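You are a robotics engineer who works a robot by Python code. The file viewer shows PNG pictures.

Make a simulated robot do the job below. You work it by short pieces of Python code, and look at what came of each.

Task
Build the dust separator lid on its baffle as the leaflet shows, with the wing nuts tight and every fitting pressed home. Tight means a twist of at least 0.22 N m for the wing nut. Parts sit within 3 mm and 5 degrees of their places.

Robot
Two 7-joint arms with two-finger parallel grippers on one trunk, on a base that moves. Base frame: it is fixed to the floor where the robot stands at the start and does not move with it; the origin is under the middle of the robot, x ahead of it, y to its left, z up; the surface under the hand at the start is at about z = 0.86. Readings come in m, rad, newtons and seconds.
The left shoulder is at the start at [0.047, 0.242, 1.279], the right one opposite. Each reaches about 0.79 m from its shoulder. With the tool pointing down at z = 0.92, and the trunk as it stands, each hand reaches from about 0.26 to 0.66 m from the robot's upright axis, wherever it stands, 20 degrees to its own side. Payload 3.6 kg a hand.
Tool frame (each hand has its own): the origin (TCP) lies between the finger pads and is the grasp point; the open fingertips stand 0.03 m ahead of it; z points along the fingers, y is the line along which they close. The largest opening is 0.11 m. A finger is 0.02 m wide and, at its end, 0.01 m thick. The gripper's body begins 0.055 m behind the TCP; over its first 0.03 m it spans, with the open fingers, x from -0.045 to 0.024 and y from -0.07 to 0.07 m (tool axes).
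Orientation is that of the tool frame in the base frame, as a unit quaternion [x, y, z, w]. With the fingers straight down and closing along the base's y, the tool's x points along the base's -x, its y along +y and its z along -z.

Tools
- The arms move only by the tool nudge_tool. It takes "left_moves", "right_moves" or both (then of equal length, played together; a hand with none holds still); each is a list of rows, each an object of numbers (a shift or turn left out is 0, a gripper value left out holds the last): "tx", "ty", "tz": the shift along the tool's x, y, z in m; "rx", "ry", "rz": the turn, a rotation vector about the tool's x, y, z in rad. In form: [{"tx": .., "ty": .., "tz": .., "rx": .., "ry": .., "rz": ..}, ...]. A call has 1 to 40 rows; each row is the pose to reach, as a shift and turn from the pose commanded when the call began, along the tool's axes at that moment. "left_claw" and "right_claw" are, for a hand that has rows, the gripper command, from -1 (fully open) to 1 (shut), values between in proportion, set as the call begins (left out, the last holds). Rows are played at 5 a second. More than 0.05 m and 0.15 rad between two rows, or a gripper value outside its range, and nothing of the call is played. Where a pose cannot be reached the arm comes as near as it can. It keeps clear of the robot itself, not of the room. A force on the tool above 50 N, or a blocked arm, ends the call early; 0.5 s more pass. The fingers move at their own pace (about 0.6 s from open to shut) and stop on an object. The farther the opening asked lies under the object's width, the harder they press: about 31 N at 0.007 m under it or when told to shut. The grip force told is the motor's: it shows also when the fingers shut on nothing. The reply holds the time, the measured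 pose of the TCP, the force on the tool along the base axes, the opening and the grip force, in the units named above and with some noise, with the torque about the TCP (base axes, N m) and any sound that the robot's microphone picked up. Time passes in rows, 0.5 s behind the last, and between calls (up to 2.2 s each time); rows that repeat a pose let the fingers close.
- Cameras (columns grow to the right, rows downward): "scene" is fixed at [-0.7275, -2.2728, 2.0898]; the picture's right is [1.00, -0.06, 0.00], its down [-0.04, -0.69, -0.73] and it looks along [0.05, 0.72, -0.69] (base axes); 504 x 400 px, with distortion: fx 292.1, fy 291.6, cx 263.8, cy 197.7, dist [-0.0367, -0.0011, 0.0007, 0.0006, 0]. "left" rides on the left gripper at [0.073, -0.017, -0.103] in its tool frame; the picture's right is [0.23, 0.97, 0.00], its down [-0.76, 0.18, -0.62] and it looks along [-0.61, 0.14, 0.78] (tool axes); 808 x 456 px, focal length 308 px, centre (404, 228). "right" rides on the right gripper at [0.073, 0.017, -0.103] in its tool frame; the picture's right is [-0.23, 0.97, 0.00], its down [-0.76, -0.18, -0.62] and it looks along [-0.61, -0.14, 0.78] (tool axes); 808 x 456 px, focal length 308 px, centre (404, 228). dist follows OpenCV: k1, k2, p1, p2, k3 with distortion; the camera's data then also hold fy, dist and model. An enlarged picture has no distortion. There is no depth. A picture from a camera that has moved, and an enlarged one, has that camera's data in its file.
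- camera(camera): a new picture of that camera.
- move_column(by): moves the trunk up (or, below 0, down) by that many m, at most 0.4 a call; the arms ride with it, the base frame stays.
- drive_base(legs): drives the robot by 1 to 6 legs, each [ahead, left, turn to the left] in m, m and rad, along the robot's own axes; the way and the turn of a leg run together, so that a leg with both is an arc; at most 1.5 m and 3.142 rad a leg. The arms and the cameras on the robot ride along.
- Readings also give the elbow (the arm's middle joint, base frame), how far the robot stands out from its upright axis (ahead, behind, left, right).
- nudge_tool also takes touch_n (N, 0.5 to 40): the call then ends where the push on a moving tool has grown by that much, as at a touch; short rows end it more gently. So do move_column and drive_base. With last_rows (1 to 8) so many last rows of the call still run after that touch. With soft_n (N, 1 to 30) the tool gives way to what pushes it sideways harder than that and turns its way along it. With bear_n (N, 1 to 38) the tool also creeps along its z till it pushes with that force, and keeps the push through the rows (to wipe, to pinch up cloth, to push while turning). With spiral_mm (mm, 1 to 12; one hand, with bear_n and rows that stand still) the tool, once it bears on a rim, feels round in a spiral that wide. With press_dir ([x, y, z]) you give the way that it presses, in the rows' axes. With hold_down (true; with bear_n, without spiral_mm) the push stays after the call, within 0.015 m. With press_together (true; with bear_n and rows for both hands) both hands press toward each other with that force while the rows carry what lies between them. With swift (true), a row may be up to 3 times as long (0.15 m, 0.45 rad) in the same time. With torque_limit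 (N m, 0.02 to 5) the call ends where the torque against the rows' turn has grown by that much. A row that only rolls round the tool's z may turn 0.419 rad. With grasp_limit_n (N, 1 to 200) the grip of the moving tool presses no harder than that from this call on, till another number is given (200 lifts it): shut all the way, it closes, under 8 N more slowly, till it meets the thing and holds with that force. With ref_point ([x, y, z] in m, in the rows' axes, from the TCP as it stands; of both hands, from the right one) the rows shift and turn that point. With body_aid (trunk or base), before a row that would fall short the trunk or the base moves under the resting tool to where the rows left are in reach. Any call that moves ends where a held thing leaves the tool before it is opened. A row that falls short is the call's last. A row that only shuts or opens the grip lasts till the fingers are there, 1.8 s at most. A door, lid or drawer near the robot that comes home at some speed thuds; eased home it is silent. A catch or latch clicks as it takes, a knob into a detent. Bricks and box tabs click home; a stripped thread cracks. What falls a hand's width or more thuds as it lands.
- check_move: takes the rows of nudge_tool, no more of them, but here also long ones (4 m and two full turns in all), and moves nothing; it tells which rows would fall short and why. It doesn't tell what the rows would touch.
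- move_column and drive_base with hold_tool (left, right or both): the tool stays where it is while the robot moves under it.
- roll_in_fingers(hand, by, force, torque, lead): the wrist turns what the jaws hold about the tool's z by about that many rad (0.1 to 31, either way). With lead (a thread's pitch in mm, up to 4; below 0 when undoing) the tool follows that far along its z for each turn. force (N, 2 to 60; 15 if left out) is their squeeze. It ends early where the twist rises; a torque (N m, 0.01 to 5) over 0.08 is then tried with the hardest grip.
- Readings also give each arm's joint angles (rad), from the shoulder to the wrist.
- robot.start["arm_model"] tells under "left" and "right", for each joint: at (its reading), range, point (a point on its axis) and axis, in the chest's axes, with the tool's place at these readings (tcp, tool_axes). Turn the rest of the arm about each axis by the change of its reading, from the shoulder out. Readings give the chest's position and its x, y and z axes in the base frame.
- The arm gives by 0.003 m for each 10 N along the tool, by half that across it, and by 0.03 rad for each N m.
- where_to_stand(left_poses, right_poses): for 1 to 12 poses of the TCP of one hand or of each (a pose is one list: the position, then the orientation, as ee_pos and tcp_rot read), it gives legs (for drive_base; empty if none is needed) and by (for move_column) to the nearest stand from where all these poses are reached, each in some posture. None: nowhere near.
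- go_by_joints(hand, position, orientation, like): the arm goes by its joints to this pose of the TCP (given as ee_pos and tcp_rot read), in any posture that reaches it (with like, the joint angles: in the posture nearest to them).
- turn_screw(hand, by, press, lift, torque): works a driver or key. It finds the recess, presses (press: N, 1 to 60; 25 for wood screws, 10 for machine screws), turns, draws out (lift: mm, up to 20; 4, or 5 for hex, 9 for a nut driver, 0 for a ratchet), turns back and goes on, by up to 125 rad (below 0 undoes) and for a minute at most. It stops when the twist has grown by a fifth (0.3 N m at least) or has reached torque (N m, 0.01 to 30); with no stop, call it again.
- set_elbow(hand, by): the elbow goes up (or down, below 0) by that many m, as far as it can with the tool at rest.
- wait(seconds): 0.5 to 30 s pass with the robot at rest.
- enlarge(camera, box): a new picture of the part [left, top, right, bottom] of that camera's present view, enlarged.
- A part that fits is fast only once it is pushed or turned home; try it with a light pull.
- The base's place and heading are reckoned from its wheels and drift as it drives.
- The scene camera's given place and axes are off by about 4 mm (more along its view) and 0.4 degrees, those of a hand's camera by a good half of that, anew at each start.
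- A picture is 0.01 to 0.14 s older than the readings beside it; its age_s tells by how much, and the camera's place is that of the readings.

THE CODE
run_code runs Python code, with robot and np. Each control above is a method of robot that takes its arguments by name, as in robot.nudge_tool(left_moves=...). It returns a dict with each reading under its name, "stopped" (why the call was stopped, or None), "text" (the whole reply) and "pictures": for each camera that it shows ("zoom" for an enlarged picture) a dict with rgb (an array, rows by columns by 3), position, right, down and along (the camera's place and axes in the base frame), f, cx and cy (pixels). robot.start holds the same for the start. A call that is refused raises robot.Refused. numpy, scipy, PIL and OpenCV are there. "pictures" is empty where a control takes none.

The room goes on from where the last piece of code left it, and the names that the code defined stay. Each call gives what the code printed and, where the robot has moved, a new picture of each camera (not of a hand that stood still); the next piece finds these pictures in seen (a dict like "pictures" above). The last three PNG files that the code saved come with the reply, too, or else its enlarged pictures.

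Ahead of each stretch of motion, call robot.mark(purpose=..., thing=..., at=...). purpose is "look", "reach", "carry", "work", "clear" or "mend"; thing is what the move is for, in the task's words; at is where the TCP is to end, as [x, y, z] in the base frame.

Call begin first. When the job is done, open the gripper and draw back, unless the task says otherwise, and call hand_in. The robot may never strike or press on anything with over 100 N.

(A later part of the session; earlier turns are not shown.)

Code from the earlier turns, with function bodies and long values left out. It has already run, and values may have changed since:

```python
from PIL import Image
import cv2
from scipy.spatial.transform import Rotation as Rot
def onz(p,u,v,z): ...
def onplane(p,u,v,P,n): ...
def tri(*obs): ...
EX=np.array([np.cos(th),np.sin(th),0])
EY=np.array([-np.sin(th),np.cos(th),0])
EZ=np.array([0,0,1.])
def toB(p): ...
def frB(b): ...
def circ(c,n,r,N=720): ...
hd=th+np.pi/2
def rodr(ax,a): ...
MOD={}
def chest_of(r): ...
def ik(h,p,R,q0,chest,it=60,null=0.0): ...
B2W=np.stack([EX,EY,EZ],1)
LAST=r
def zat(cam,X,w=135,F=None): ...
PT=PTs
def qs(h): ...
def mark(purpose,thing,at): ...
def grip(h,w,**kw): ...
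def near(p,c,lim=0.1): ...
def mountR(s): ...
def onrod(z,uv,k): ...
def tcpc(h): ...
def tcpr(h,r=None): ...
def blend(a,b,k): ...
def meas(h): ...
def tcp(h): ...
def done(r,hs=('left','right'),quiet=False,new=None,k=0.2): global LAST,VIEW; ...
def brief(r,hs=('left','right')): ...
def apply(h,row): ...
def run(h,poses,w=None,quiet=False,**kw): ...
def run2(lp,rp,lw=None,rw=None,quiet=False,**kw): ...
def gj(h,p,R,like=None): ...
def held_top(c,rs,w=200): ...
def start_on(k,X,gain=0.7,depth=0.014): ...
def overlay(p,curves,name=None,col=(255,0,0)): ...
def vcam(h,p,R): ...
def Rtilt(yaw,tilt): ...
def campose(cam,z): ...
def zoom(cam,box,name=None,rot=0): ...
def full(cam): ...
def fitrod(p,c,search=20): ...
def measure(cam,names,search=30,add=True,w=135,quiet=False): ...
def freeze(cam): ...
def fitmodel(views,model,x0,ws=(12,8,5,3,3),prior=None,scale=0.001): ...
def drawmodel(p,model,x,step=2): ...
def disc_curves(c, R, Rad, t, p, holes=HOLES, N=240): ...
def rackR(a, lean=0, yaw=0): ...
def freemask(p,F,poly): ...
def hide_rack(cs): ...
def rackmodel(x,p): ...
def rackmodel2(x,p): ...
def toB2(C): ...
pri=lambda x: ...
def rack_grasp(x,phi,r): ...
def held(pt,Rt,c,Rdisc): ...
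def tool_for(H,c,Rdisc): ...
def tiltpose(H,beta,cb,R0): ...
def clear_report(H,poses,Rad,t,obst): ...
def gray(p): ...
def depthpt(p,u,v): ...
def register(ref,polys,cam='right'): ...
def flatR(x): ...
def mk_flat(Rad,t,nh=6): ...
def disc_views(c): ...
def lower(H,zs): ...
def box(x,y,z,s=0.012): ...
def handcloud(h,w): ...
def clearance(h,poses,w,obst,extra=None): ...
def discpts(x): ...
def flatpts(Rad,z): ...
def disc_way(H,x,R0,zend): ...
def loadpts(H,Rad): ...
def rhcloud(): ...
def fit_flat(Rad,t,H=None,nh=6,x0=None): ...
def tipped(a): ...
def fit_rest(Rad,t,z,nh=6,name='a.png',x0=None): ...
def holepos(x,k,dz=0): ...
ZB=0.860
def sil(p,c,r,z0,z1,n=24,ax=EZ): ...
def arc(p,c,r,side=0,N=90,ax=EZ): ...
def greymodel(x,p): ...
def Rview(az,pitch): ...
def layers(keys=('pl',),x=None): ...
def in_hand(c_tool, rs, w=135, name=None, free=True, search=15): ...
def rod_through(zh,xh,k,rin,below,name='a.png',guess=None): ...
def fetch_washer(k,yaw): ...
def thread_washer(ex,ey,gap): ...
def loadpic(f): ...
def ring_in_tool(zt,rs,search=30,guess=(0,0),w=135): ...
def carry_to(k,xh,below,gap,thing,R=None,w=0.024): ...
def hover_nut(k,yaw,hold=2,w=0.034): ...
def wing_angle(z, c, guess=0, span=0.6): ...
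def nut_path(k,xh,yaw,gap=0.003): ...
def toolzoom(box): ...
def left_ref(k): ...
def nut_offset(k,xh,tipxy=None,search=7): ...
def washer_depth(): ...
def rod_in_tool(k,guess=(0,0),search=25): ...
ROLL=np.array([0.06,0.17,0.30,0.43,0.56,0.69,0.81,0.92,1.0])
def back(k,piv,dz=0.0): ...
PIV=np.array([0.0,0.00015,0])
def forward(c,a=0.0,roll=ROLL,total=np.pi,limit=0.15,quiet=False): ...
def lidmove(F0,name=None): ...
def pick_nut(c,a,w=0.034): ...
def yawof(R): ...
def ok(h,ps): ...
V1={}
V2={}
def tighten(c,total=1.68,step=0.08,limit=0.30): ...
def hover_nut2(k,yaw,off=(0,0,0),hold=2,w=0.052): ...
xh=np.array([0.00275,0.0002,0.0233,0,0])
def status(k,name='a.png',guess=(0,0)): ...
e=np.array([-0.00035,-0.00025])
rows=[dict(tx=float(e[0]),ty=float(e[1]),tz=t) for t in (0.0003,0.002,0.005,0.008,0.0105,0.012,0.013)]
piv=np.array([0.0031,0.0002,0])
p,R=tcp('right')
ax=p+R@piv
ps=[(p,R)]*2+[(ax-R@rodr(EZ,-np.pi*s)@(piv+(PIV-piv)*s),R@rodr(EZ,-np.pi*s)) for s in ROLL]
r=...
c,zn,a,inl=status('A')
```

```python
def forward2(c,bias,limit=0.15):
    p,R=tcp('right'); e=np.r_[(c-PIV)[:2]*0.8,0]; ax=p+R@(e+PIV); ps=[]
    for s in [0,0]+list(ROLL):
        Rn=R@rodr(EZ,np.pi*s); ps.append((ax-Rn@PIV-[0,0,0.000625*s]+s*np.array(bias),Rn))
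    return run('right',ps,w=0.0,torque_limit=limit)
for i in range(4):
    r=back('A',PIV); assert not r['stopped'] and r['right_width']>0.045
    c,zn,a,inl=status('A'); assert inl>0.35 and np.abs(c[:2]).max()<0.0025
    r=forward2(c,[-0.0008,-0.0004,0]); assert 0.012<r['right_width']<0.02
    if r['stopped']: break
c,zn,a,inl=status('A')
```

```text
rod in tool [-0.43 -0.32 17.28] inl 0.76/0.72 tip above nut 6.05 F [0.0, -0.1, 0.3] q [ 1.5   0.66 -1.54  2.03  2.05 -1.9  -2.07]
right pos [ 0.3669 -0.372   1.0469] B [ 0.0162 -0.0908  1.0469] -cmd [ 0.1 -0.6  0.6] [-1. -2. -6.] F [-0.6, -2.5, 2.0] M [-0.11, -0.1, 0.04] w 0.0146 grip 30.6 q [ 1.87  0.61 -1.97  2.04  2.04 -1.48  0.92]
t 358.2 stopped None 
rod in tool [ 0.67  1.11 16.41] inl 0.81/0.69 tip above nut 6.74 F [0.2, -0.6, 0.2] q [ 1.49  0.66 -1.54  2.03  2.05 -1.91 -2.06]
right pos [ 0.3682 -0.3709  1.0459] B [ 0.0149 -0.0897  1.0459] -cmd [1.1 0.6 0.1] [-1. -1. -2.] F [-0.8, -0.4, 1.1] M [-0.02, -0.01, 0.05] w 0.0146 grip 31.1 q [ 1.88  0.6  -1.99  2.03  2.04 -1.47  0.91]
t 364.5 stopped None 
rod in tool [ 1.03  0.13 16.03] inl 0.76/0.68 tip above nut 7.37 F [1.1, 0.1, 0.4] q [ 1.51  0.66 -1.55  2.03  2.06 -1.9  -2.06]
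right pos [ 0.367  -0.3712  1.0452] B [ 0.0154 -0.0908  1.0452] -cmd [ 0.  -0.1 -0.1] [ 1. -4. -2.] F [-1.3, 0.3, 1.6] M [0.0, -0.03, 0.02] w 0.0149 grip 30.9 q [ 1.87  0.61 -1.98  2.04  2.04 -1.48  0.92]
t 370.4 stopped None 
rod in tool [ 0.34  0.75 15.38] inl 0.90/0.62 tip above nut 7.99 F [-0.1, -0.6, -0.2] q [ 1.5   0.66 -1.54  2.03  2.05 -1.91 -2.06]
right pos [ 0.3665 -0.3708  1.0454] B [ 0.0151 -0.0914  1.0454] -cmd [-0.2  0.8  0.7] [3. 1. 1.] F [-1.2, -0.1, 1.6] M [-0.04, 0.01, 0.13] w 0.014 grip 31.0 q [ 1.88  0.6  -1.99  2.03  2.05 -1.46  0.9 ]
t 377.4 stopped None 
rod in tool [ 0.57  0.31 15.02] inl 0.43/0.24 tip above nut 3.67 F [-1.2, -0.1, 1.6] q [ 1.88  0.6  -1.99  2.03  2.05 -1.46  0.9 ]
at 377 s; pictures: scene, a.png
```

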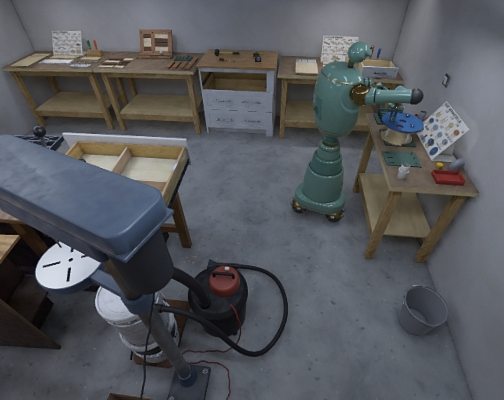

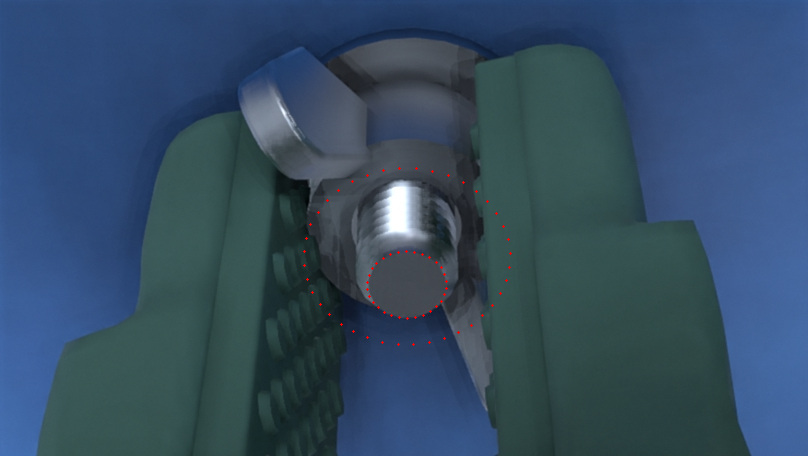

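```python
mark('work','wing nut',tcp('right')[0])
r=tighten(c,total=2.0,step=0.1,limit=0.30); c,zn,a,inl=status('A')
```

```text
right pos [ 0.3665 -0.3703  1.0451] B [ 0.0145 -0.0915  1.0451] -cmd [0.1 1.8 0.4] [ 6. -0.  4.] F [1.4, 3.6, 0.0] M [0.0, 0.07, 0.23] w 0.0141 grip 31.0 q [ 2.13  0.47 -2.29  2.04  2.09 -1.13  2.74]
t 381.8 stopped None 
turned [-0.01 -0.    2.  ] .039, 2.093, -1.131, 2.745]
right_elbow: [0.3077, -0.61, 1.3928]
right joints allow a turn about the tool's z of: [0.349, -6.283]
trunk travel left (down, up): [-0.396, 0.368]
robot x, y, heading: [-0.0361, -0.2772, 0.093]
stands out: [0.461, 0.295, 0.567, 0.437]
chest position: [-0.0107, -0.2723, 1.2788]
chest axes: [[0.9925, 0.0936, -0.0782], [-0.0939, 0.9956, -0.0005], [0.0778, 0.0078, 0.9969]]
rod in tool [ 0.56  0.26 14.86] inl 0.75/0.14 tip above nut 1.06 F [1.4, 3.6, 0.0] q [ 2.13  0.47 -2.29  2.04  2.09 -1.13  2.74]
at 382 s; pictures: scene, right, a.png
```

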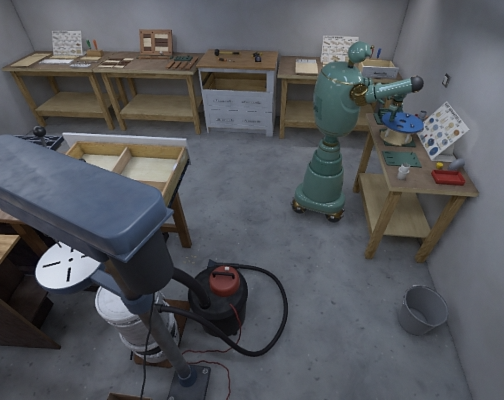

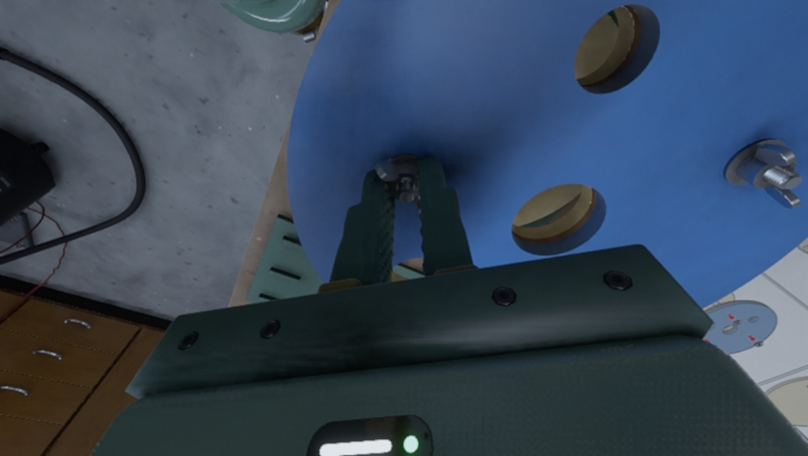

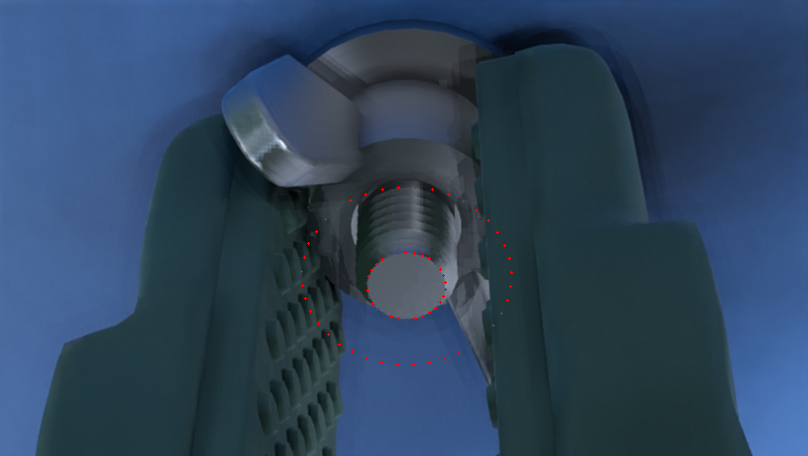

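```python
r=done(robot.wait(seconds=1.0),('right',),new={'right':tcp('right')})
r=tighten(c,total=0.28,step=0.04,limit=0.28); c,zn,a,inl=status('A')
```

```text
right pos [ 0.3659 -0.3703  1.0449] B [ 0.0147 -0.0921  1.0449] -cmd [-0.5  1.7  0.2] [ 6. -1. -2.] F [1.6, 3.3, 1.2] M [0.02, 0.04, 0.09] w 0.0141 grip 30.7 q [ 2.13  0.47 -2.29  2.04  2.09 -1.13  2.75]
t 382.8 stopped None 
right pos [ 0.3664 -0.3708  1.0453] B [ 0.0151 -0.0915  1.0453] -cmd [0. 0. 0.] [0. 0. 0.] F [1.1, 0.1, 1.3] M [0.01, -0.06, -0.01] w 0.0143 grip 30.8 q [ 2.15  0.46 -2.31  2.04  2.1  -1.1   2.88]
t 384.9 stopped stopped in row 5 (right hand): the torque grew by the amount asked; the commanded pose is now the measured one ['stopped in row 5 (right hand): the torque grew by the amount asked; the commanded pose is now the measured one']
turned [-0.01  0.    0.14] f: [0.349, -6.283]
trunk travel left (down, up): [-0.392, 0.371]
robot x, y, heading: [-0.0361, -0.2772, 0.093]
stands out: [0.461, 0.295, 0.566, 0.432]
chest position: [-0.0107, -0.2729, 1.2788]
chest axes: [[0.9926, 0.0934, -0.0781], [-0.0937, 0.9956, -0.0001], [0.0778, 0.0074, 0.9969]]
stopped in row 5 (right hand): the torque grew by the amount asked; the commanded pose is now the measured one
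rod in tool [ 0.42  0.17 15.29] inl 0.88/0.16 tip above nut 0.75 F [1.1, 0.1, 1.3] q [ 2.15  0.46 -2.31  2.04  2.1  -1.1   2.88]
at 385 s; pictures: scene, right, a.png
```

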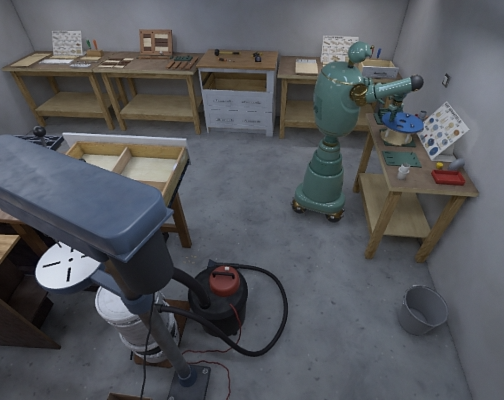

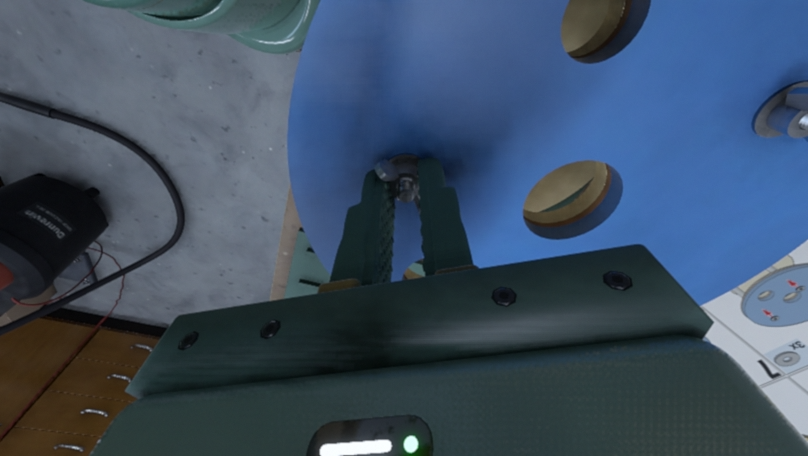

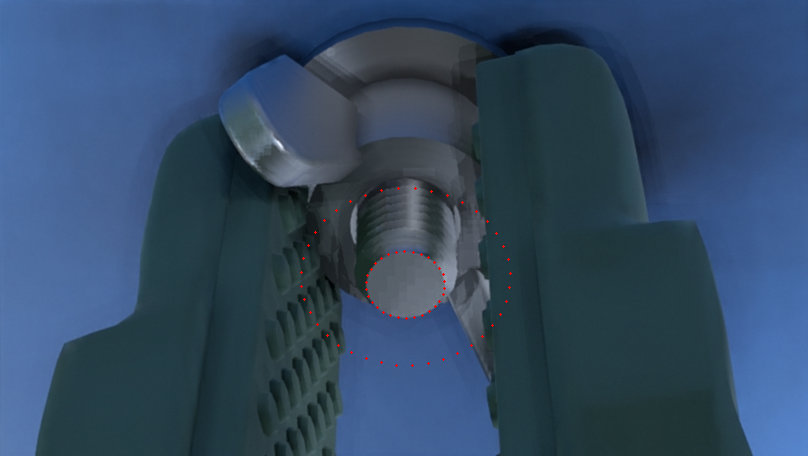

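```python
Xp,res=tri((V1['plug'],423,252),(V2['plug'],375,252)); print(toB(Xp),res)
def plugmodel(x,p):
    c=np.r_[x[:2],ZB]; h,rc,tc,rs=x[2:6]
    return [arc(p,c+[0,0,h-0.0004],rc-0.0003,-1),arc(p,c+[0,0,h-tc+0.0003],rc,1)]+sil(p,c,rc,h-tc+0.002,h-0.002)+[ (lambda C,v:(C,v&(((C-c)@((p['position']-c)*[1,1,0]))/np.linalg.norm((p['position']-c)[:2])/rs>0.5)))(*arc(p,c+[0,0,0.0005],rs,1))]
x0=np.r_[Xp[:2],Xp[2]-ZB,0.02,0.011,0.015]
xpl,st,sd=fitmodel([V1['plug'],V2['plug']],plugmodel,x0,ws=(20,12,8,5,3)); print(toB(np.r_[xpl[:2],0]),xpl[2:],st)
Image.fromarray(np.vstack([drawmodel(v,plugmodel,xpl) for v in (V1['plug'],V2['plug'])])).save('a.png')
z=zat('scene',frB([0.42,0.22,0.90]),70); Image.fromarray(cv2.resize(z['rgb'],None,fx=1.6,fy=1.6,interpolation=cv2.INTER_CUBIC)).save('b.png'); SE=z
z=zat('scene',frB([0.506,-0.097,0.92]),45); Image.fromarray(cv2.resize(z['rgb'],None,fx=1.6,fy=1.6,interpolation=cv2.INTER_CUBIC)).save('c.png'); SW=z
```

```text
[0.3603 0.2081 0.8864] [0.0009, 0.0009]
[0.3583 0.2059 0.    ] [0.0305 0.021  0.0121 0.0154] {0: (66, 0.7), 1: (66, 0.67), 2: (48, 0.5), 3: (33, 0.7), 4: (51, 0.61)}
at 385 s; pictures: a.png, b.png, c.png
```

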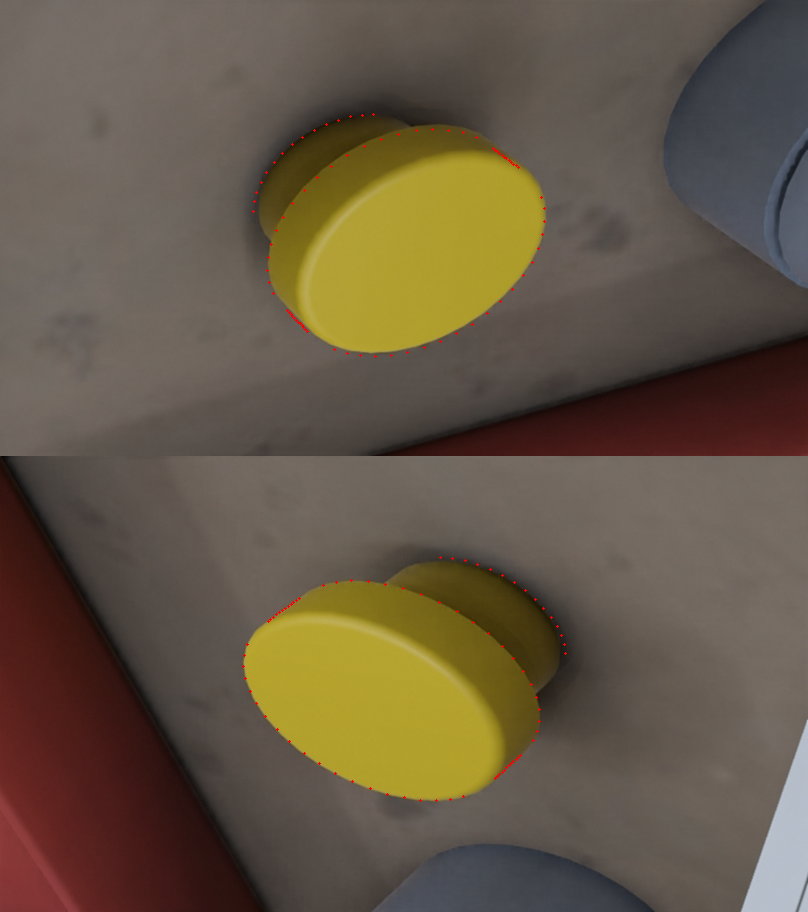

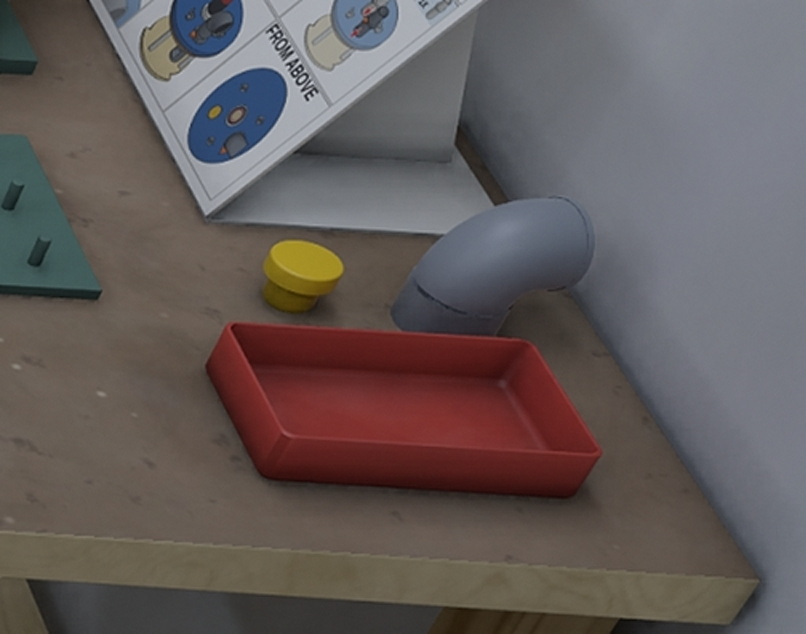

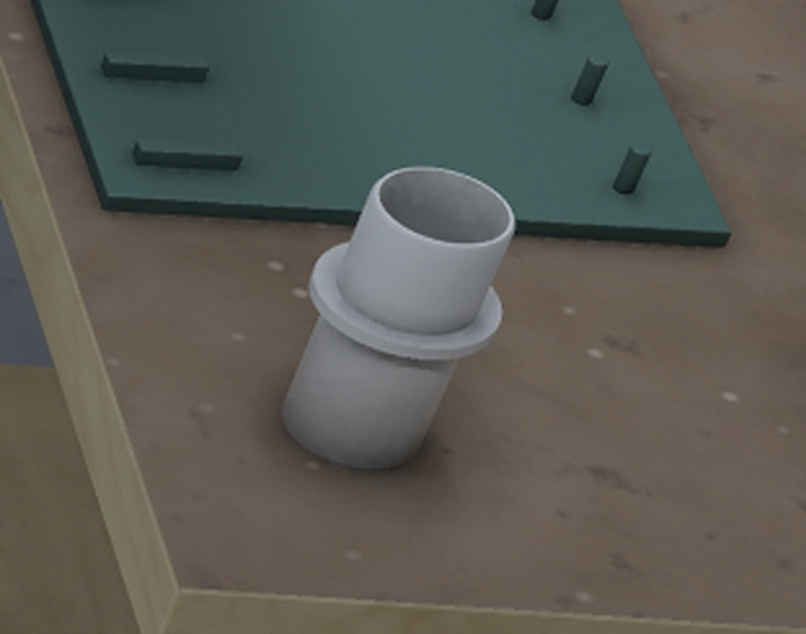

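```python
def torus_sil(p,c0,u,Rb,r,t0=0.05,t1=1.5,n=30,up=EZ):
    # bend starts at c0 going along up, and turns toward u
    out=[[],[]]; okk=[]
    for t in np.linspace(t0,t1,n):
        e1=-u*np.cos(t)+up*np.sin(t); c=c0+Rb*u+Rb*e1; e2=np.cross(up,u); d=c-p['position']; a,b=d@e1,d@e2; m=np.hypot(a,b); ph=np.arctan2(b,a); al=np.arccos(np.clip(-r/m,-1,1))
        for j,s in enumerate((1,-1)): out[j].append(c+r*(np.cos(ph+s*al)*e1+np.sin(ph+s*al)*e2))
    return [np.array(o) for o in out]
def elbmodel(x,p):
    c=np.r_[x[:2],ZB]; az,rs,h,Rb,r=x[2:7]; u=np.cos(az)*EX+np.sin(az)*EY; T=torus_sil(p,c+[0,0,h],u,Rb,r); cs=[arc(p,c+[0,0,0.0003],rs,1),arc(p,c+[0,0,h],rs,1)]+sil(p,c,rs,0.004,h-0.003)
    for C in T:
        e=C-(c+[0,0,h]+Rb*u); e-=np.outer(e@np.cross(EZ,u),np.cross(EZ,u)); cs.append((C,np.linalg.norm(e,axis=1)>Rb-0.3*r))
    return cs
V1['elbow']['mask']=np.ones((456,808),bool); V2['elbow']['mask']=np.ones((456,808),bool)
yy,xx=np.mgrid[:456,:808]
V1['elbow']['mask']&=yy>(48+xx*80/808); V2['elbow']['mask']&=xx<(600-yy*155/456)
print(V1['elbow']['rgb'].shape,V2['elbow']['rgb'].shape)
x0=np.r_[frB([0.375,0.28,0])[:2],np.radians(92),0.028,0.03,0.045,0.027]
Image.fromarray(np.vstack([drawmodel(v,elbmodel,x0) for v in (V1['elbow'],V2['elbow'])])).save('b.png')
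print([toB(onz(V2['elbow'],*uv,ZB)).round(3) for uv in [(375,47),(440,40),(520,85),(547,130)]],[toB(onz(V1['elbow'],*uv,ZB)).round(3) for uv in [(92,270),(130,175),(230,100),(320,77)]])
```

```text
(456, 808, 3) (456, 808, 3)
[array([0.389, 0.27 , 0.86 ]), array([0.367, 0.264, 0.86 ]), array([0.347, 0.28 , 0.86 ]), array([0.344, 0.3  , 0.86 ])] [array([0.378, 0.266, 0.86 ]), array([0.355, 0.271, 0.86 ]), array([0.344, 0.289, 0.86 ]), array([0.345, 0.306, 0.86 ])]
at 385 s; pictures: b.png
```

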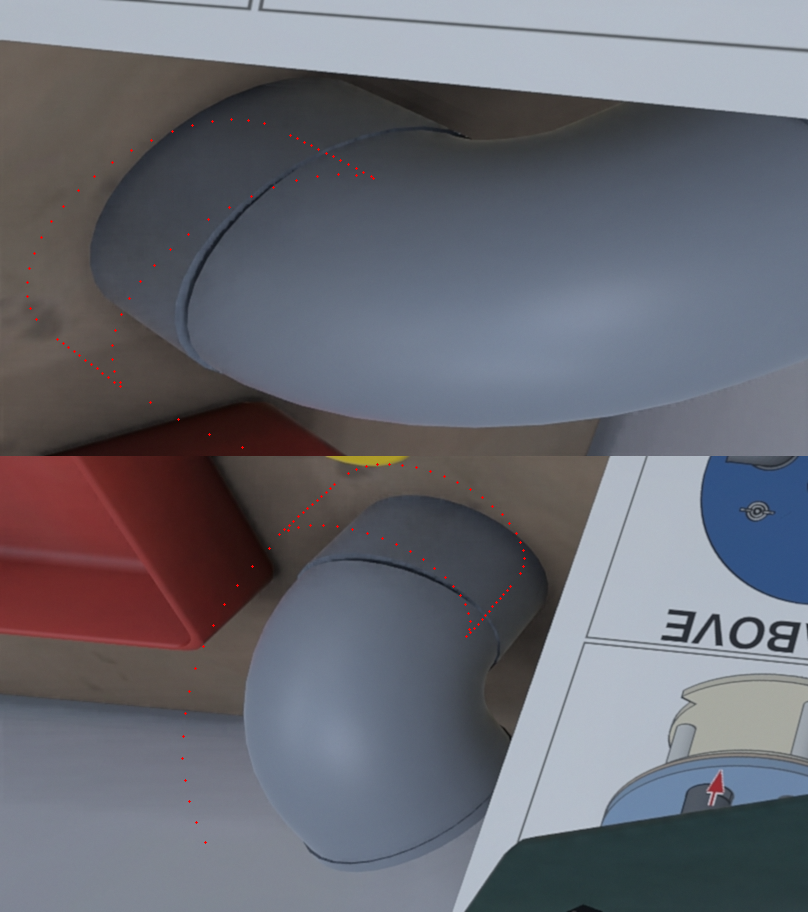

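```python
def elbmodel(x,p):
    c=np.r_[x[:2],ZB]; az,rs,h,Rb,r=x[2:7]; u=np.cos(az)*EX+np.sin(az)*EY; T=torus_sil(p,c+[0,0,h],u,Rb,r); cs=[arc(p,c+[0,0,0.0003],rs,1),arc(p,c+[0,0,h],rs,1)]+sil(p,c,rs,0.004,h-0.003)
    for C in T: cs.append((C,np.ones(len(C),bool)))
    ce=c+[0,0,h+Rb]+Rb*u; C=circ(ce,u,rs,90); n=(C-ce)/rs; d=p['position']-C; d/=np.linalg.norm(d,axis=1)[:,None]; cs.append((C,(n*d).sum(1)>0.1))
    return cs
best=[]
for az in (85,95,105,115):
    x0=np.r_[frB([0.372,0.293,0])[:2],np.radians(az),0.029,0.03,0.045,0.028]
    x,st,sd=fitmodel([V1['elbow'],V2['elbow']],elbmodel,x0,ws=(30,20,12,8,5,3),scale=np.r_[0.001,0.001,0.02,0.001,0.001,0.001,0.001]); sc=sum(n*f for n,f in st.values()); best.append((sc,x)); print(az,round(sc),toB(np.r_[x[:2],0]).round(4),np.degrees(x[2]).round(1),x[3:].round(4),st)
xel=max(best,key=lambda b:b[0])[1]
Image.fromarray(np.vstack([drawmodel(v,elbmodel,xel) for v in (V1['elbow'],V2['elbow'])])).save('b.png')
Image.fromarray(cv2.resize(drawmodel(SE,elbmodel,xel),None,fx=1.6,fy=1.6)).save('c.png')
```

```text
85 175 [0.371  0.2935 0.    ] 112.2 [0.0288 0.0302 0.0346 0.0277] {0: (76, 0.67), 1: (64, 0.25), 2: (26, 0.92), 3: (45, 0.42), 4: (57, 0.51), 5: (49, 0.65), 6: (13, 0.31)}
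95 170 [0.371  0.2935 0.    ] 112.3 [0.0288 0.0303 0.0347 0.0277] {0: (76, 0.67), 1: (66, 0.26), 2: (26, 0.92), 3: (46, 0.41), 4: (57, 0.47), 5: (48, 0.6), 6: (11, 0.36)}
105 170 [0.371  0.2935 0.    ] 112.8 [0.0288 0.0303 0.0349 0.0277] {0: (76, 0.67), 1: (64, 0.27), 2: (26, 0.92), 3: (45, 0.42), 4: (55, 0.47), 5: (48, 0.6), 6: (12, 0.33)}
115 172 [0.371  0.2935 0.    ] 112.4 [0.0288 0.0303 0.0347 0.0277] {0: (76, 0.67), 1: (66, 0.27), 2: (26, 0.92), 3: (45, 0.42), 4: (56, 0.5), 5: (48, 0.6), 6: (12, 0.33)}
at 385 s; pictures: b.png, c.png
```

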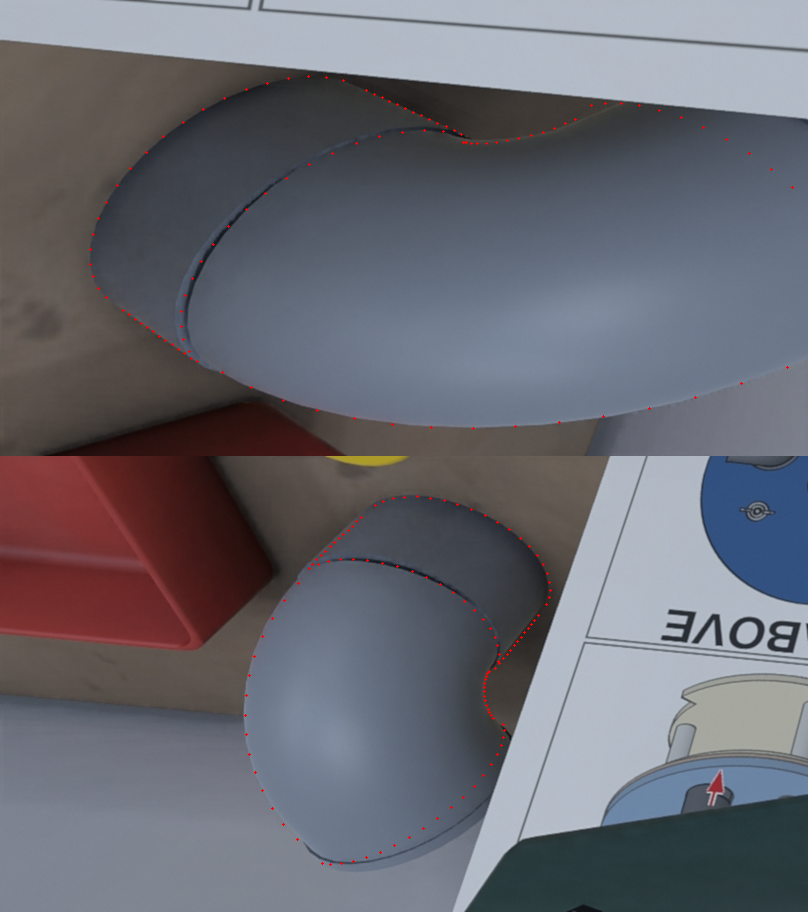

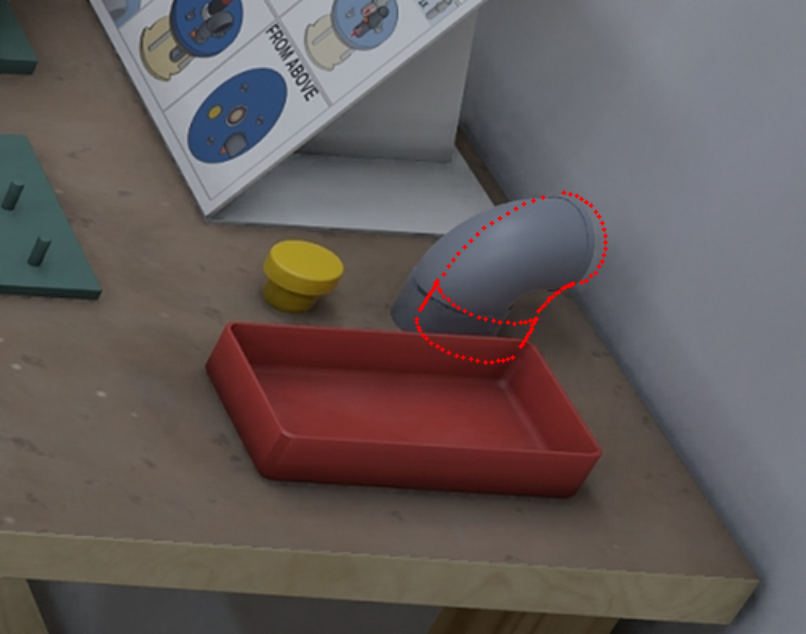

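```python
S=zoom('scene',[380,70,504,200]); Image.fromarray(cv2.resize(S['rgb'],None,fx=2,fy=2,interpolation=cv2.INTER_CUBIC)).save('a.png'); print(S['rgb'].shape)
Image.fromarray(cv2.resize(V1['full']['rgb'][0:300,500:808],None,fx=3,fy=3,interpolation=cv2.INTER_CUBIC)).save('b.png')
Image.fromarray(cv2.resize(V2['full']['rgb'][80:380,0:308],None,fx=3,fy=3,interpolation=cv2.INTER_CUBIC)).save('c.png')
m=MOD['right']; print(m['pt'].round(3),m['tcp'],m['rng'])
```

```text
(396, 504, 3)
[[ 0.02  -0.173  0.   ]
 [ 0.02  -0.242  0.   ]
 [ 0.005 -0.311  0.062]
 [ 0.    -0.47   0.214]
 [ 0.093 -0.446  0.228]
 [ 0.268 -0.358  0.212]
 [ 0.272 -0.358  0.157]] [ 0.2824 -0.3581  0.0222] [[-1.1519  2.9671]
 [-0.4014  2.5656]
 [-2.5656  2.5656]
 [ 0.0349  2.5133]
 [-2.8623  2.8623]
 [-2.8623  2.8623]
 [-3.002   3.002 ]]
at 385 s; pictures: a.png, b.png, c.png
```

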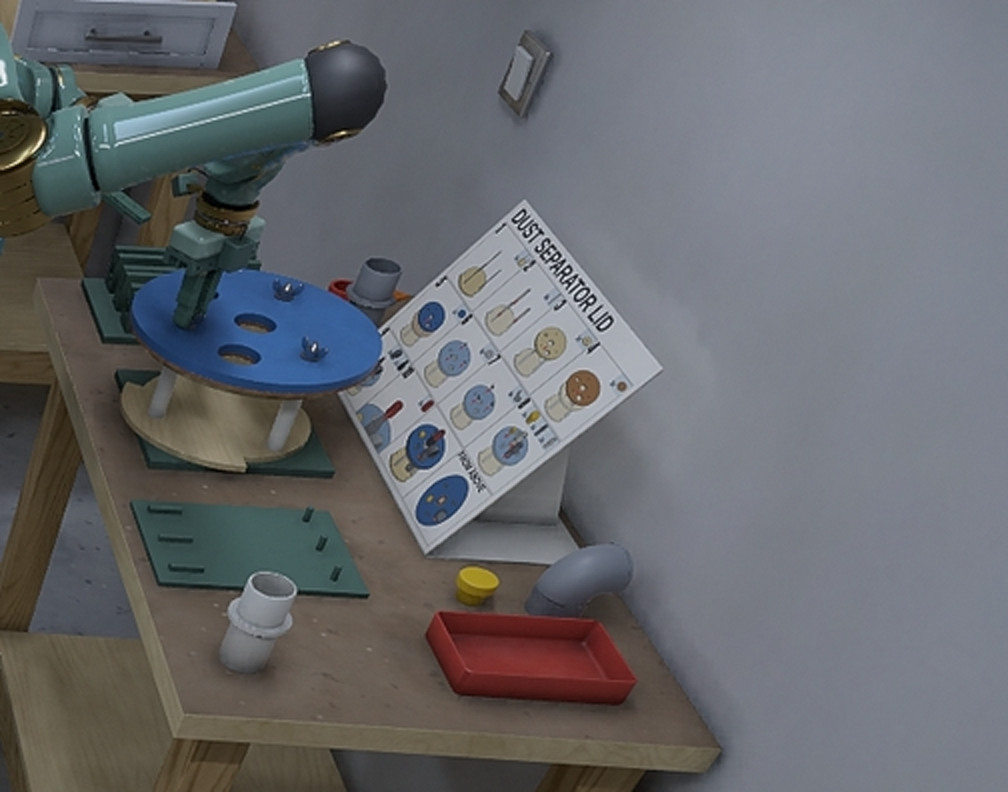

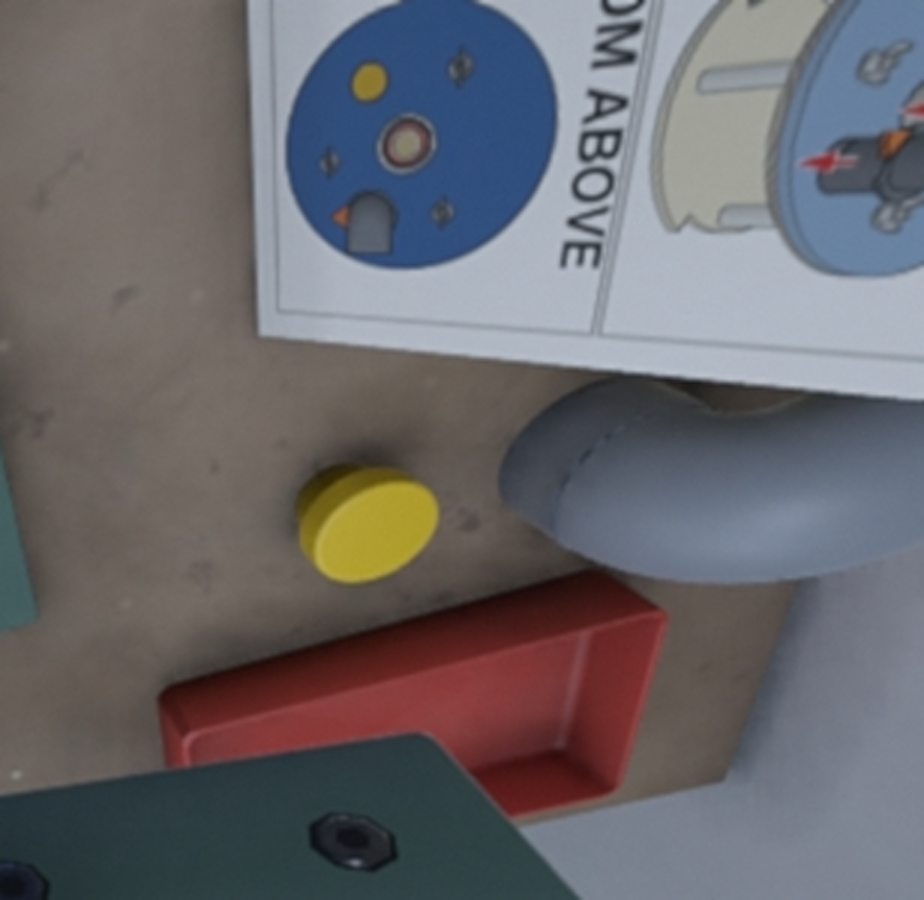

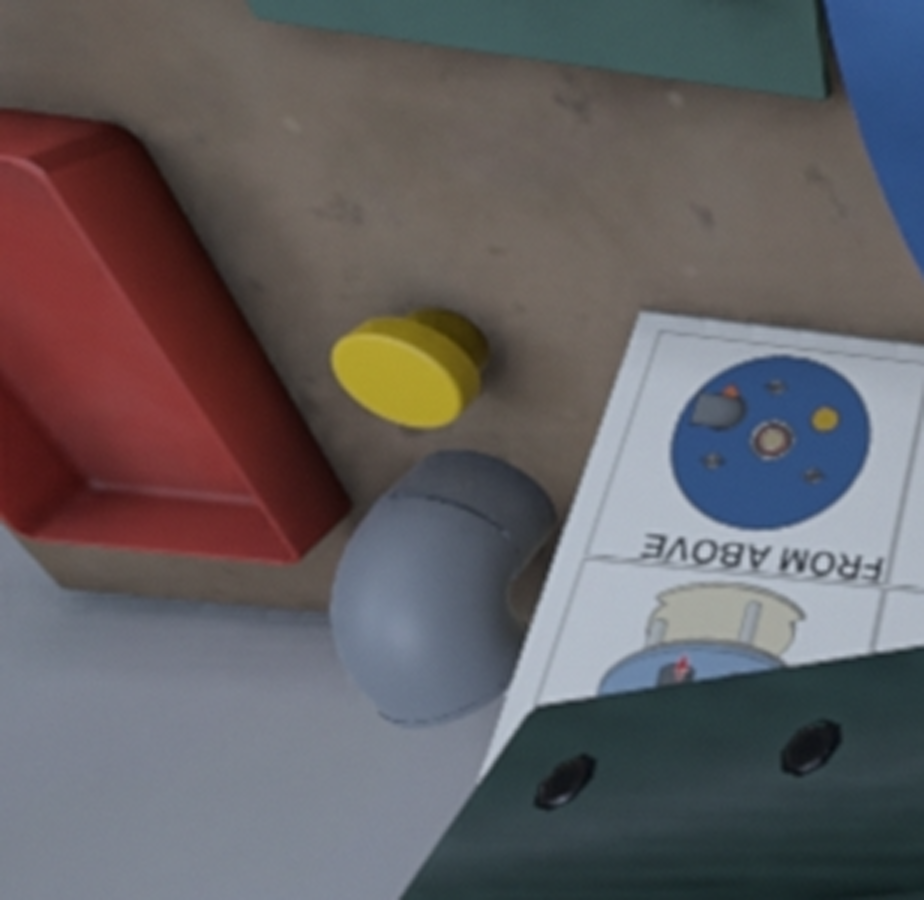

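```python
a1=lambda u,v:(V1['full'],500+(u+0.5)/3-0.5,(v+0.5)/3-0.5); a2=lambda u,v:(V2['full'],(u+0.5)/3-0.5,80+(v+0.5)/3-0.5); sS=lambda u,v:(S,(u+0.5)/2-0.5,(v+0.5)/2-0.5)
def T(*o): X,e=tri(*o); print(toB(X).round(3),e); return X
print('leaflet corner'); Lc=T(a1(260,335),a2(640,312)); print(toB(onz(*sS(425,553),Lc[2])).round(3))
print('line 1 right end'); L1=T(a1(598,333),a2(586,560))
print('frame corner'); L0=T(a1(278,311),a2(657,333))
print('red far-left top'); T(a1(667,613),a2(297,563)); print('red near-left top'); T(a1(178,735),a2(35,165))
print('red foot',toB(onz(*a1(595,570),ZB)).round(3),toB(onz(*a1(160,692),ZB)).round(3))
print('plug in scene',toB(onz(*sS(478,579),0.8905)).round(3))
print('bench corners scene',[toB(onz(*sS(*uv),ZB)).round(3) for uv in [(183,714),(720,747),(40,280)]],'V1',toB(onz(*a1(725,778),ZB)).round(3))
# top corners: on the vertical planes through the side edges
for nm,uv,X in (('top right',(662,370),toB(Lc)[0]),):
    print(nm,toB(onplane(*sS(*uv),frB([X,0,0]),EX)).round(3))
print('white pipe scene',toB(onz(*sS(243,652),ZB)).round(3))
```

```text
leaflet corner
[0.279 0.179 0.864] [0.0009, 0.0009]
[0.264 0.167 0.864]
line 1 right end
[0.268 0.225 0.948] [0.0006, 0.0006]
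frame corner
[0.268 0.18  0.874] [0.0013, 0.0013]
red far-left top
[0.436 0.311 0.891] [0.0006, 0.0006]
red near-left top
[0.418 0.125 0.906] [0.0007, 0.0007]
red foot [0.433 0.307 0.86 ] [0.435 0.133 0.86 ]
plug in scene [0.35 0.19 0.89]
bench corners scene [array([ 0.596, -0.183,  0.86 ]), array([0.587, 0.375, 0.86 ]), array([-0.401, -0.194,  0.86 ])] V1 [0.592 0.387 0.86 ]
top right [0.279 0.309 1.13 ]
white pipe scene [ 0.479 -0.093  0.86 ]
at 385 s; pictures: none, as the robot has not moved
```

```python
bx=np.array(LAST['robot x, y, heading']); print('base',toB(np.r_[bx[:2],0]).round(3),np.degrees(bx[2]-hd).round(1))
chN=chest_of(LAST); Rz0=Rot.from_euler('z',bx[2]).as_matrix(); CHrel=(Rz0.T@(chN[0]-np.r_[bx[:2],0]),Rz0.T@chN[1]); print(CHrel[0])
def chest_at(X,Y,dh,dz=0):
    Rz=Rot.from_euler('z',hd+np.radians(dh)).as_matrix(); return (frB((X,Y,0))+Rz@CHrel[0]+[0,0,dz],Rz@CHrel[1])
RT=lambda yaw,tilt:Rtilt(np.radians(yaw),np.radians(tilt))
print('tool z for RT(0,20) in bench',(B2W.T@RT(0,20))[:,2].round(2),'x',(B2W.T@RT(0,20))[:,0].round(2))
QR=np.array([1.5,0.9,-1.6,1.5,2.0,-1.5,0.9]); 
def tryp(h,b,R,ch,q0):
    q,e,er,Pj=ik(h,frB(b),R,q0,ch,it=80,null=0.3)
    for k in range(2): q,e,er,Pj=ik(h,frB(b),R,q,ch,null=0.3)
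    lo,hi=MOD[h]['rng'].T; return q,e+0.2*er,np.minimum(q-lo,hi-q).min(),Pj
for (X,Y,dh,dz) in [(0.15,-0.485,40,0),(0.15,-0.485,50,0),(0.2,-0.485,50,0),(0.2,-0.485,60,0),(0.15,-0.485,40,-0.1),(0.2,-0.485,50,-0.1)]:
    ch=chest_at(X,Y,dh,dz); print('stand',X,Y,dh,dz)
    for nm,b,R in [('plug0',(0.358,0.206,0.908),RT(10,0)),('plug15',(0.358,0.2,0.908),RT(10,15)),('elb15',(0.365,0.31,0.935),RT(15,15)),('elb25',(0.365,0.31,0.935),RT(15,25)),('elb35',(0.365,0.31,0.935),RT(15,35)),('plugpl',(-0.072,-0.045,1.04),RT(60,0)),('white',(0.506,-0.097,0.96),RT(10,0)),('whitepl',(0,0,1.12),RT(60,0))]:
        q,e,m,Pj=tryp('right',b,R,ch,QR); print('  %-8s err %.3f marg %.2f'%(nm,e,m),q.round(2))
```

```text
base [-0.007 -0.504  0.   ] 15.4
[0.0257 0.0019 1.2788]
tool z for RT(0,20) in bench [ 0.    0.34 -0.94] x [-0.   -0.94 -0.34]
stand 0.15 -0.485 40 0
  plug0    err 0.000 marg 0.82 [ 1.26  1.29 -1.69  1.14  2.04 -1.27  0.71]
  plug15   err 0.000 marg 0.85 [ 1.22  1.45 -1.72  1.44  1.65 -0.91  0.88]
  elb15    err 0.000 marg 0.64 [ 1.24  1.11 -1.55  0.67  2.05 -1.12  0.27]
  elb25    err 0.000 marg 0.91 [ 1.2   1.25 -1.58  0.94  1.88 -0.82  0.35]
  elb35    err 0.000 marg 0.94 [ 1.17  1.33 -1.63  1.1   1.63 -0.53  0.47]
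  plugpl   err 0.000 marg 0.78 [ 1.64  0.49 -1.71  1.63  2.08 -1.72  1.32]
  white    err 0.000 marg 0.26 [ 1.05  2.29 -1.92  2.25  1.56 -0.82  0.73]
  whitepl  err 0.000 marg 0.58 [ 1.8   0.74 -1.67  1.77  2.28 -1.88  1.28]
stand 0.15 -0.485 50 0
  plug0    err 0.000 marg 0.75 [ 1.24  1.56 -1.81  1.27  2.09 -1.12  0.64]
  plug15   err 0.000 marg 0.70 [ 1.23  1.7  -1.86  1.53  1.66 -0.75  0.83]
  elb15    err 0.000 marg 0.67 [ 1.23  1.42 -1.74  0.87  2.19 -0.97  0.23]
  elb25    err 0.000 marg 0.77 [ 1.23  1.52 -1.79  1.08  2.01 -0.66  0.28]
  elb35    err 0.000 marg 0.72 [ 1.2   1.58 -1.84  1.21  1.73 -0.36  0.42]
  plugpl   err 0.000 marg 0.68 [ 1.65  0.75 -1.73  1.83  2.05 -1.71  1.43]
  white    err 0.000 marg 0.27 [ 0.57  2.29 -2.02  2.21  1.5  -0.16  0.56]
  whitepl  err 0.000 marg 0.56 [ 1.83  1.02 -1.69  1.96  2.28 -1.91  1.37]
stand 0.2 -0.485 50 0
  plug0    err 0.000 marg 0.80 [ 1.25  1.49 -1.77  1.3   2.03 -1.16  0.79]
  plug15   err 0.000 marg 0.76 [ 1.23  1.62 -1.8   1.57  1.58 -0.84  1.02]
  elb15    err 0.000 marg 0.81 [ 1.24  1.37 -1.69  0.94  2.05 -1.    0.41]
  elb25    err 0.000 marg 0.84 [ 1.22  1.47 -1.73  1.14  1.82 -0.71  0.51]
  elb35    err 0.000 marg 0.79 [ 1.2   1.53 -1.77  1.27  1.44 -0.45  0.76]
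  plugpl   err 0.000 marg 0.78 [ 1.64  0.6  -1.71  1.63  2.08 -1.71  1.38]
  white    err 0.000 marg 0.16 [ 0.73  2.32 -1.98  2.35  1.22 -0.43  1.01]
  whitepl  err 0.000 marg 0.58 [ 1.81  0.86 -1.69  1.79  2.28 -1.89  1.36]
stand 0.2 -0.485 60 0
  plug0    err 0.000 marg 0.63 [ 1.29  1.74 -1.94  1.38  2.09 -1.03  0.69]
  plug15   err 0.000 marg 0.59 [ 1.27  1.86 -1.98  1.63  1.59 -0.69  0.95]
  elb15    err 0.000 marg 0.62 [ 1.33  1.63 -1.94  1.04  2.19 -0.86  0.31]
  elb25    err 0.000 marg 0.59 [ 1.33  1.72 -1.98  1.21  1.94 -0.58  0.4 ]
  elb35    err 0.000 marg 0.57 [ 1.26  1.76 -1.99  1.33  1.5  -0.29  0.71]
  plugpl   err 0.000 marg 0.68 [ 1.66  0.88 -1.73  1.83  2.05 -1.7   1.47]
  white    err 0.000 marg 0.18 [ 0.7   2.38 -2.26  2.28  0.92 -0.14  1.12]
  whitepl  err 0.000 marg 0.54 [ 1.84  1.15 -1.69  1.97  2.29 -1.93  1.45]
stand 0.15 -0.485 40 -0.1
  plug0    err 0.000 marg 0.78 [ 1.5   1.42 -1.66  1.31  2.08 -1.59  0.89]
  plug15   err 0.000 marg 0.91 [ 1.45  1.58 -1.65  1.6   1.76 -1.26  0.95]
  elb15    err 0.000 marg 0.86 [ 1.48  1.25 -1.55  0.89  1.99 -1.38  0.47]
  elb25    err 0.000 marg 1.01 [ 1.44  1.38 -1.55  1.12  1.83 -1.12  0.51]
  elb35    err 0.000 marg 0.99 [ 1.39  1.47 -1.58  1.28  1.64 -0.85  0.58]
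  plugpl   err 0.000 marg 0.52 [ 1.83  0.49 -1.66  1.62  2.34 -1.9   1.39]
  white    err 0.000 marg 0.02 [ 0.85  2.54 -1.58  2.35  2.   -0.91  0.49]
  whitepl  err 0.000 marg 0.29 [ 2.02  0.7  -1.67  1.68  2.57 -2.07  1.33]
stand 0.2 -0.485 50 -0.1
  plug0    err 0.000 marg 0.79 [ 1.49  1.63 -1.68  1.46  2.07 -1.55  0.98]
  plug15   err 0.000 marg 0.79 [ 1.46  1.78 -1.7   1.72  1.72 -1.24  1.06]
  elb15    err 0.000 marg 0.89 [ 1.49  1.5  -1.61  1.11  1.97 -1.34  0.6 ]
  elb25    err 0.000 marg 0.94 [ 1.46  1.61 -1.63  1.29  1.79 -1.07  0.64]
  elb35    err 0.000 marg 0.88 [ 1.43  1.69 -1.67  1.44  1.55 -0.82  0.74]
  plugpl   err 0.000 marg 0.52 [ 1.84  0.6  -1.68  1.62  2.34 -1.9   1.45]
  white    err 0.025 marg 0.00 [ 0.2   2.57 -1.71  2.46  2.86 -0.18 -0.63]
  whitepl  err 0.000 marg 0.29 [ 2.05  0.81 -1.71  1.7   2.58 -2.09  1.42]
at 385 s; pictures: none, as the robot has not moved
```

```python
QL=np.array([1.5,0.9,-1.6,1.5,2.0,-1.5,-0.9]); print(MOD['left']['rng'].round(2).T, qs('left').round(2))
RP=[('plug0',(0.358,0.206,0.908),RT(0,0)),('plug15',(0.358,0.2,0.908),RT(0,15)),('plug25',(0.358,0.2,0.908),RT(-10,25)),('elb15',(0.365,0.31,0.935),RT(15,15)),('elb25',(0.365,0.31,0.935),RT(15,25)),('elb35',(0.365,0.31,0.935),RT(15,35)),('white',(0.506,-0.097,0.96),RT(0,0)),('elbpl15',(0.095,-0.039,1.11),RT(-90,15)),('elbpl25',(0.095,-0.039,1.11),RT(-90,25))]
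LP=[('grey',(-0.22,0.227,0.98),RT(0,0)),('greypl',(0.083,-0.039,1.13),RT(0,0)),('red0',(-0.26,0.30,0.94),RT(0,0)),('red15',(-0.26,0.30,0.94),RT(0,15)),('red25',(-0.26,0.30,0.94),RT(0,25)),('slv0',(-0.33,0.24,0.90),RT(0,0)),('slv15',(-0.33,0.24,0.90),RT(0,15))]
for (X,Y,dh,dz) in [(-0.007,-0.504,15.4,0),(-0.007,-0.504,15.4,-0.1),(0.05,-0.485,0,-0.1),(0.12,-0.485,25,-0.08),(0.15,-0.485,35,-0.05),(-0.08,-0.485,-25,-0.08),(-0.1,-0.485,-35,-0.05),(-0.1,-0.485,-40,0)]:
    ch=chest_at(X,Y,dh,dz); s='stand %.2f %.3f %d %.2f\n  R:'%(X,Y,dh,dz)
    for h,PP,q0 in (('right',RP,QR),('left',LP,QL)):
        for nm,b,R in PP:
            q,e,m,Pj=tryp(h,b,R,ch,q0); s+=' %s(%s)'%(nm,'%.2f/%.2f'%(q[3],m) if e<0.001 else 'X%.2f'%e)
        s+='\n  L:' if h=='right' else ''
    print(s)
```

```text
[[-1.15 -0.4  -2.57  0.03 -2.86 -2.86 -3.  ]
 [ 2.97  2.57  2.57  2.51  2.86  2.86  3.  ]] [ 1.04  1.06 -1.34  2.23  1.08 -0.19 -1.4 ]
stand -0.01 -0.504 15 0.00
  R: plug0(X0.05) plug15(0.49/0.45) plug25(0.86/0.83) elb15(X0.11) elb25(X0.08) elb35(X0.07) white(1.71/0.77) elbpl15(X0.06) elbpl25(X0.09)
  L: grey(X0.17) greypl(X0.10) red0(X0.25) red15(X0.21) red25(X0.18) slv0(X0.20) slv15(X0.16)
stand -0.01 -0.504 15 -0.10
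  R: plug0(X0.03) plug15(0.82/0.79) plug25(1.09/1.00) elb15(X0.09) elb25(X0.06) elb35(X0.04) white(1.79/0.67) elbpl15(X0.03) elbpl25(X0.06)
  L: grey(X0.16) greypl(X0.13) red0(X0.24) red15(X0.19) red25(X0.16) slv0(X0.18) slv15(X0.13)
stand 0.05 -0.485 0 -0.10
  R: plug0(X0.05) plug15(0.37/0.33) plug25(0.84/0.81) elb15(X0.12) elb25(X0.09) elb35(X0.06) white(1.86/0.65) elbpl15(X0.02) elbpl25(X0.05)
  L: grey(X0.07) greypl(1.33/0.26) red0(X0.15) red15(X0.10) red25(X0.07) slv0(X0.10) slv15(X0.06)
stand 0.12 -0.485 25 -0.08
  R: plug0(0.96/0.77) plug15(1.34/0.93) plug25(1.50/0.90) elb15(X0.02) elb25(0.67/0.63) elb35(0.93/0.89) white(2.25/0.27) elbpl15(X0.07) elbpl25(X0.09)
  L: grey(X0.19) greypl(0.94/0.06) red0(X0.27) red15(X0.23) red25(X0.20) slv0(X0.23) slv15(X0.19)
stand 0.15 -0.485 35 -0.05
  R: plug0(1.16/0.81) plug15(1.48/0.89) plug25(1.62/0.85) elb15(0.67/0.63) elb25(0.95/0.92) elb35(1.13/1.02) white(2.32/0.19) elbpl15(X0.15) elbpl25(X0.16)
  L: grey(X0.24) greypl(X0.06) red0(X0.33) red15(X0.29) red25(X0.26) slv0(X0.29) slv15(X0.25)
stand -0.08 -0.485 -25 -0.08
  R: plug0(X0.19) plug15(X0.14) plug25(X0.11) elb15(X0.26) elb25(X0.24) elb35(X0.22) white(0.85/0.75) elbpl15(1.21/0.18) elbpl25(1.17/0.13)
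  L: grey(0.83/0.56) greypl(1.44/0.29) red0(X0.05) red15(0.47/0.44) red25(0.88/0.84) slv0(0.55/0.52) slv15(1.07/0.83)
stand -0.10 -0.485 -35 -0.05
  R: plug0(X0.25) plug15(X0.20) plug25(X0.17) elb15(X0.32) elb25(X0.29) elb35(X0.28) white(X0.03) elbpl15(0.99/0.11) elbpl25(0.96/0.03)
  L: grey(1.11/0.67) greypl(1.62/0.35) red0(X0.01) red15(0.87/0.83) red25(1.11/0.89) slv0(0.88/0.69) slv15(1.24/0.83)
stand -0.10 -0.485 -40 0.00
  R: plug0(X0.28) plug15(X0.24) plug25(X0.22) elb15(X0.35) elb25(X0.33) elb35(X0.33) white(X0.05) elbpl15(0.86/0.00) elbpl25(X0.05)
  L: grey(1.17/0.72) greypl(1.76/0.49) red0(X0.01) red15(0.90/0.85) red25(1.12/0.89) slv0(0.85/0.66) slv15(1.21/0.80)
at 385 s; pictures: none, as the robot has not moved
```

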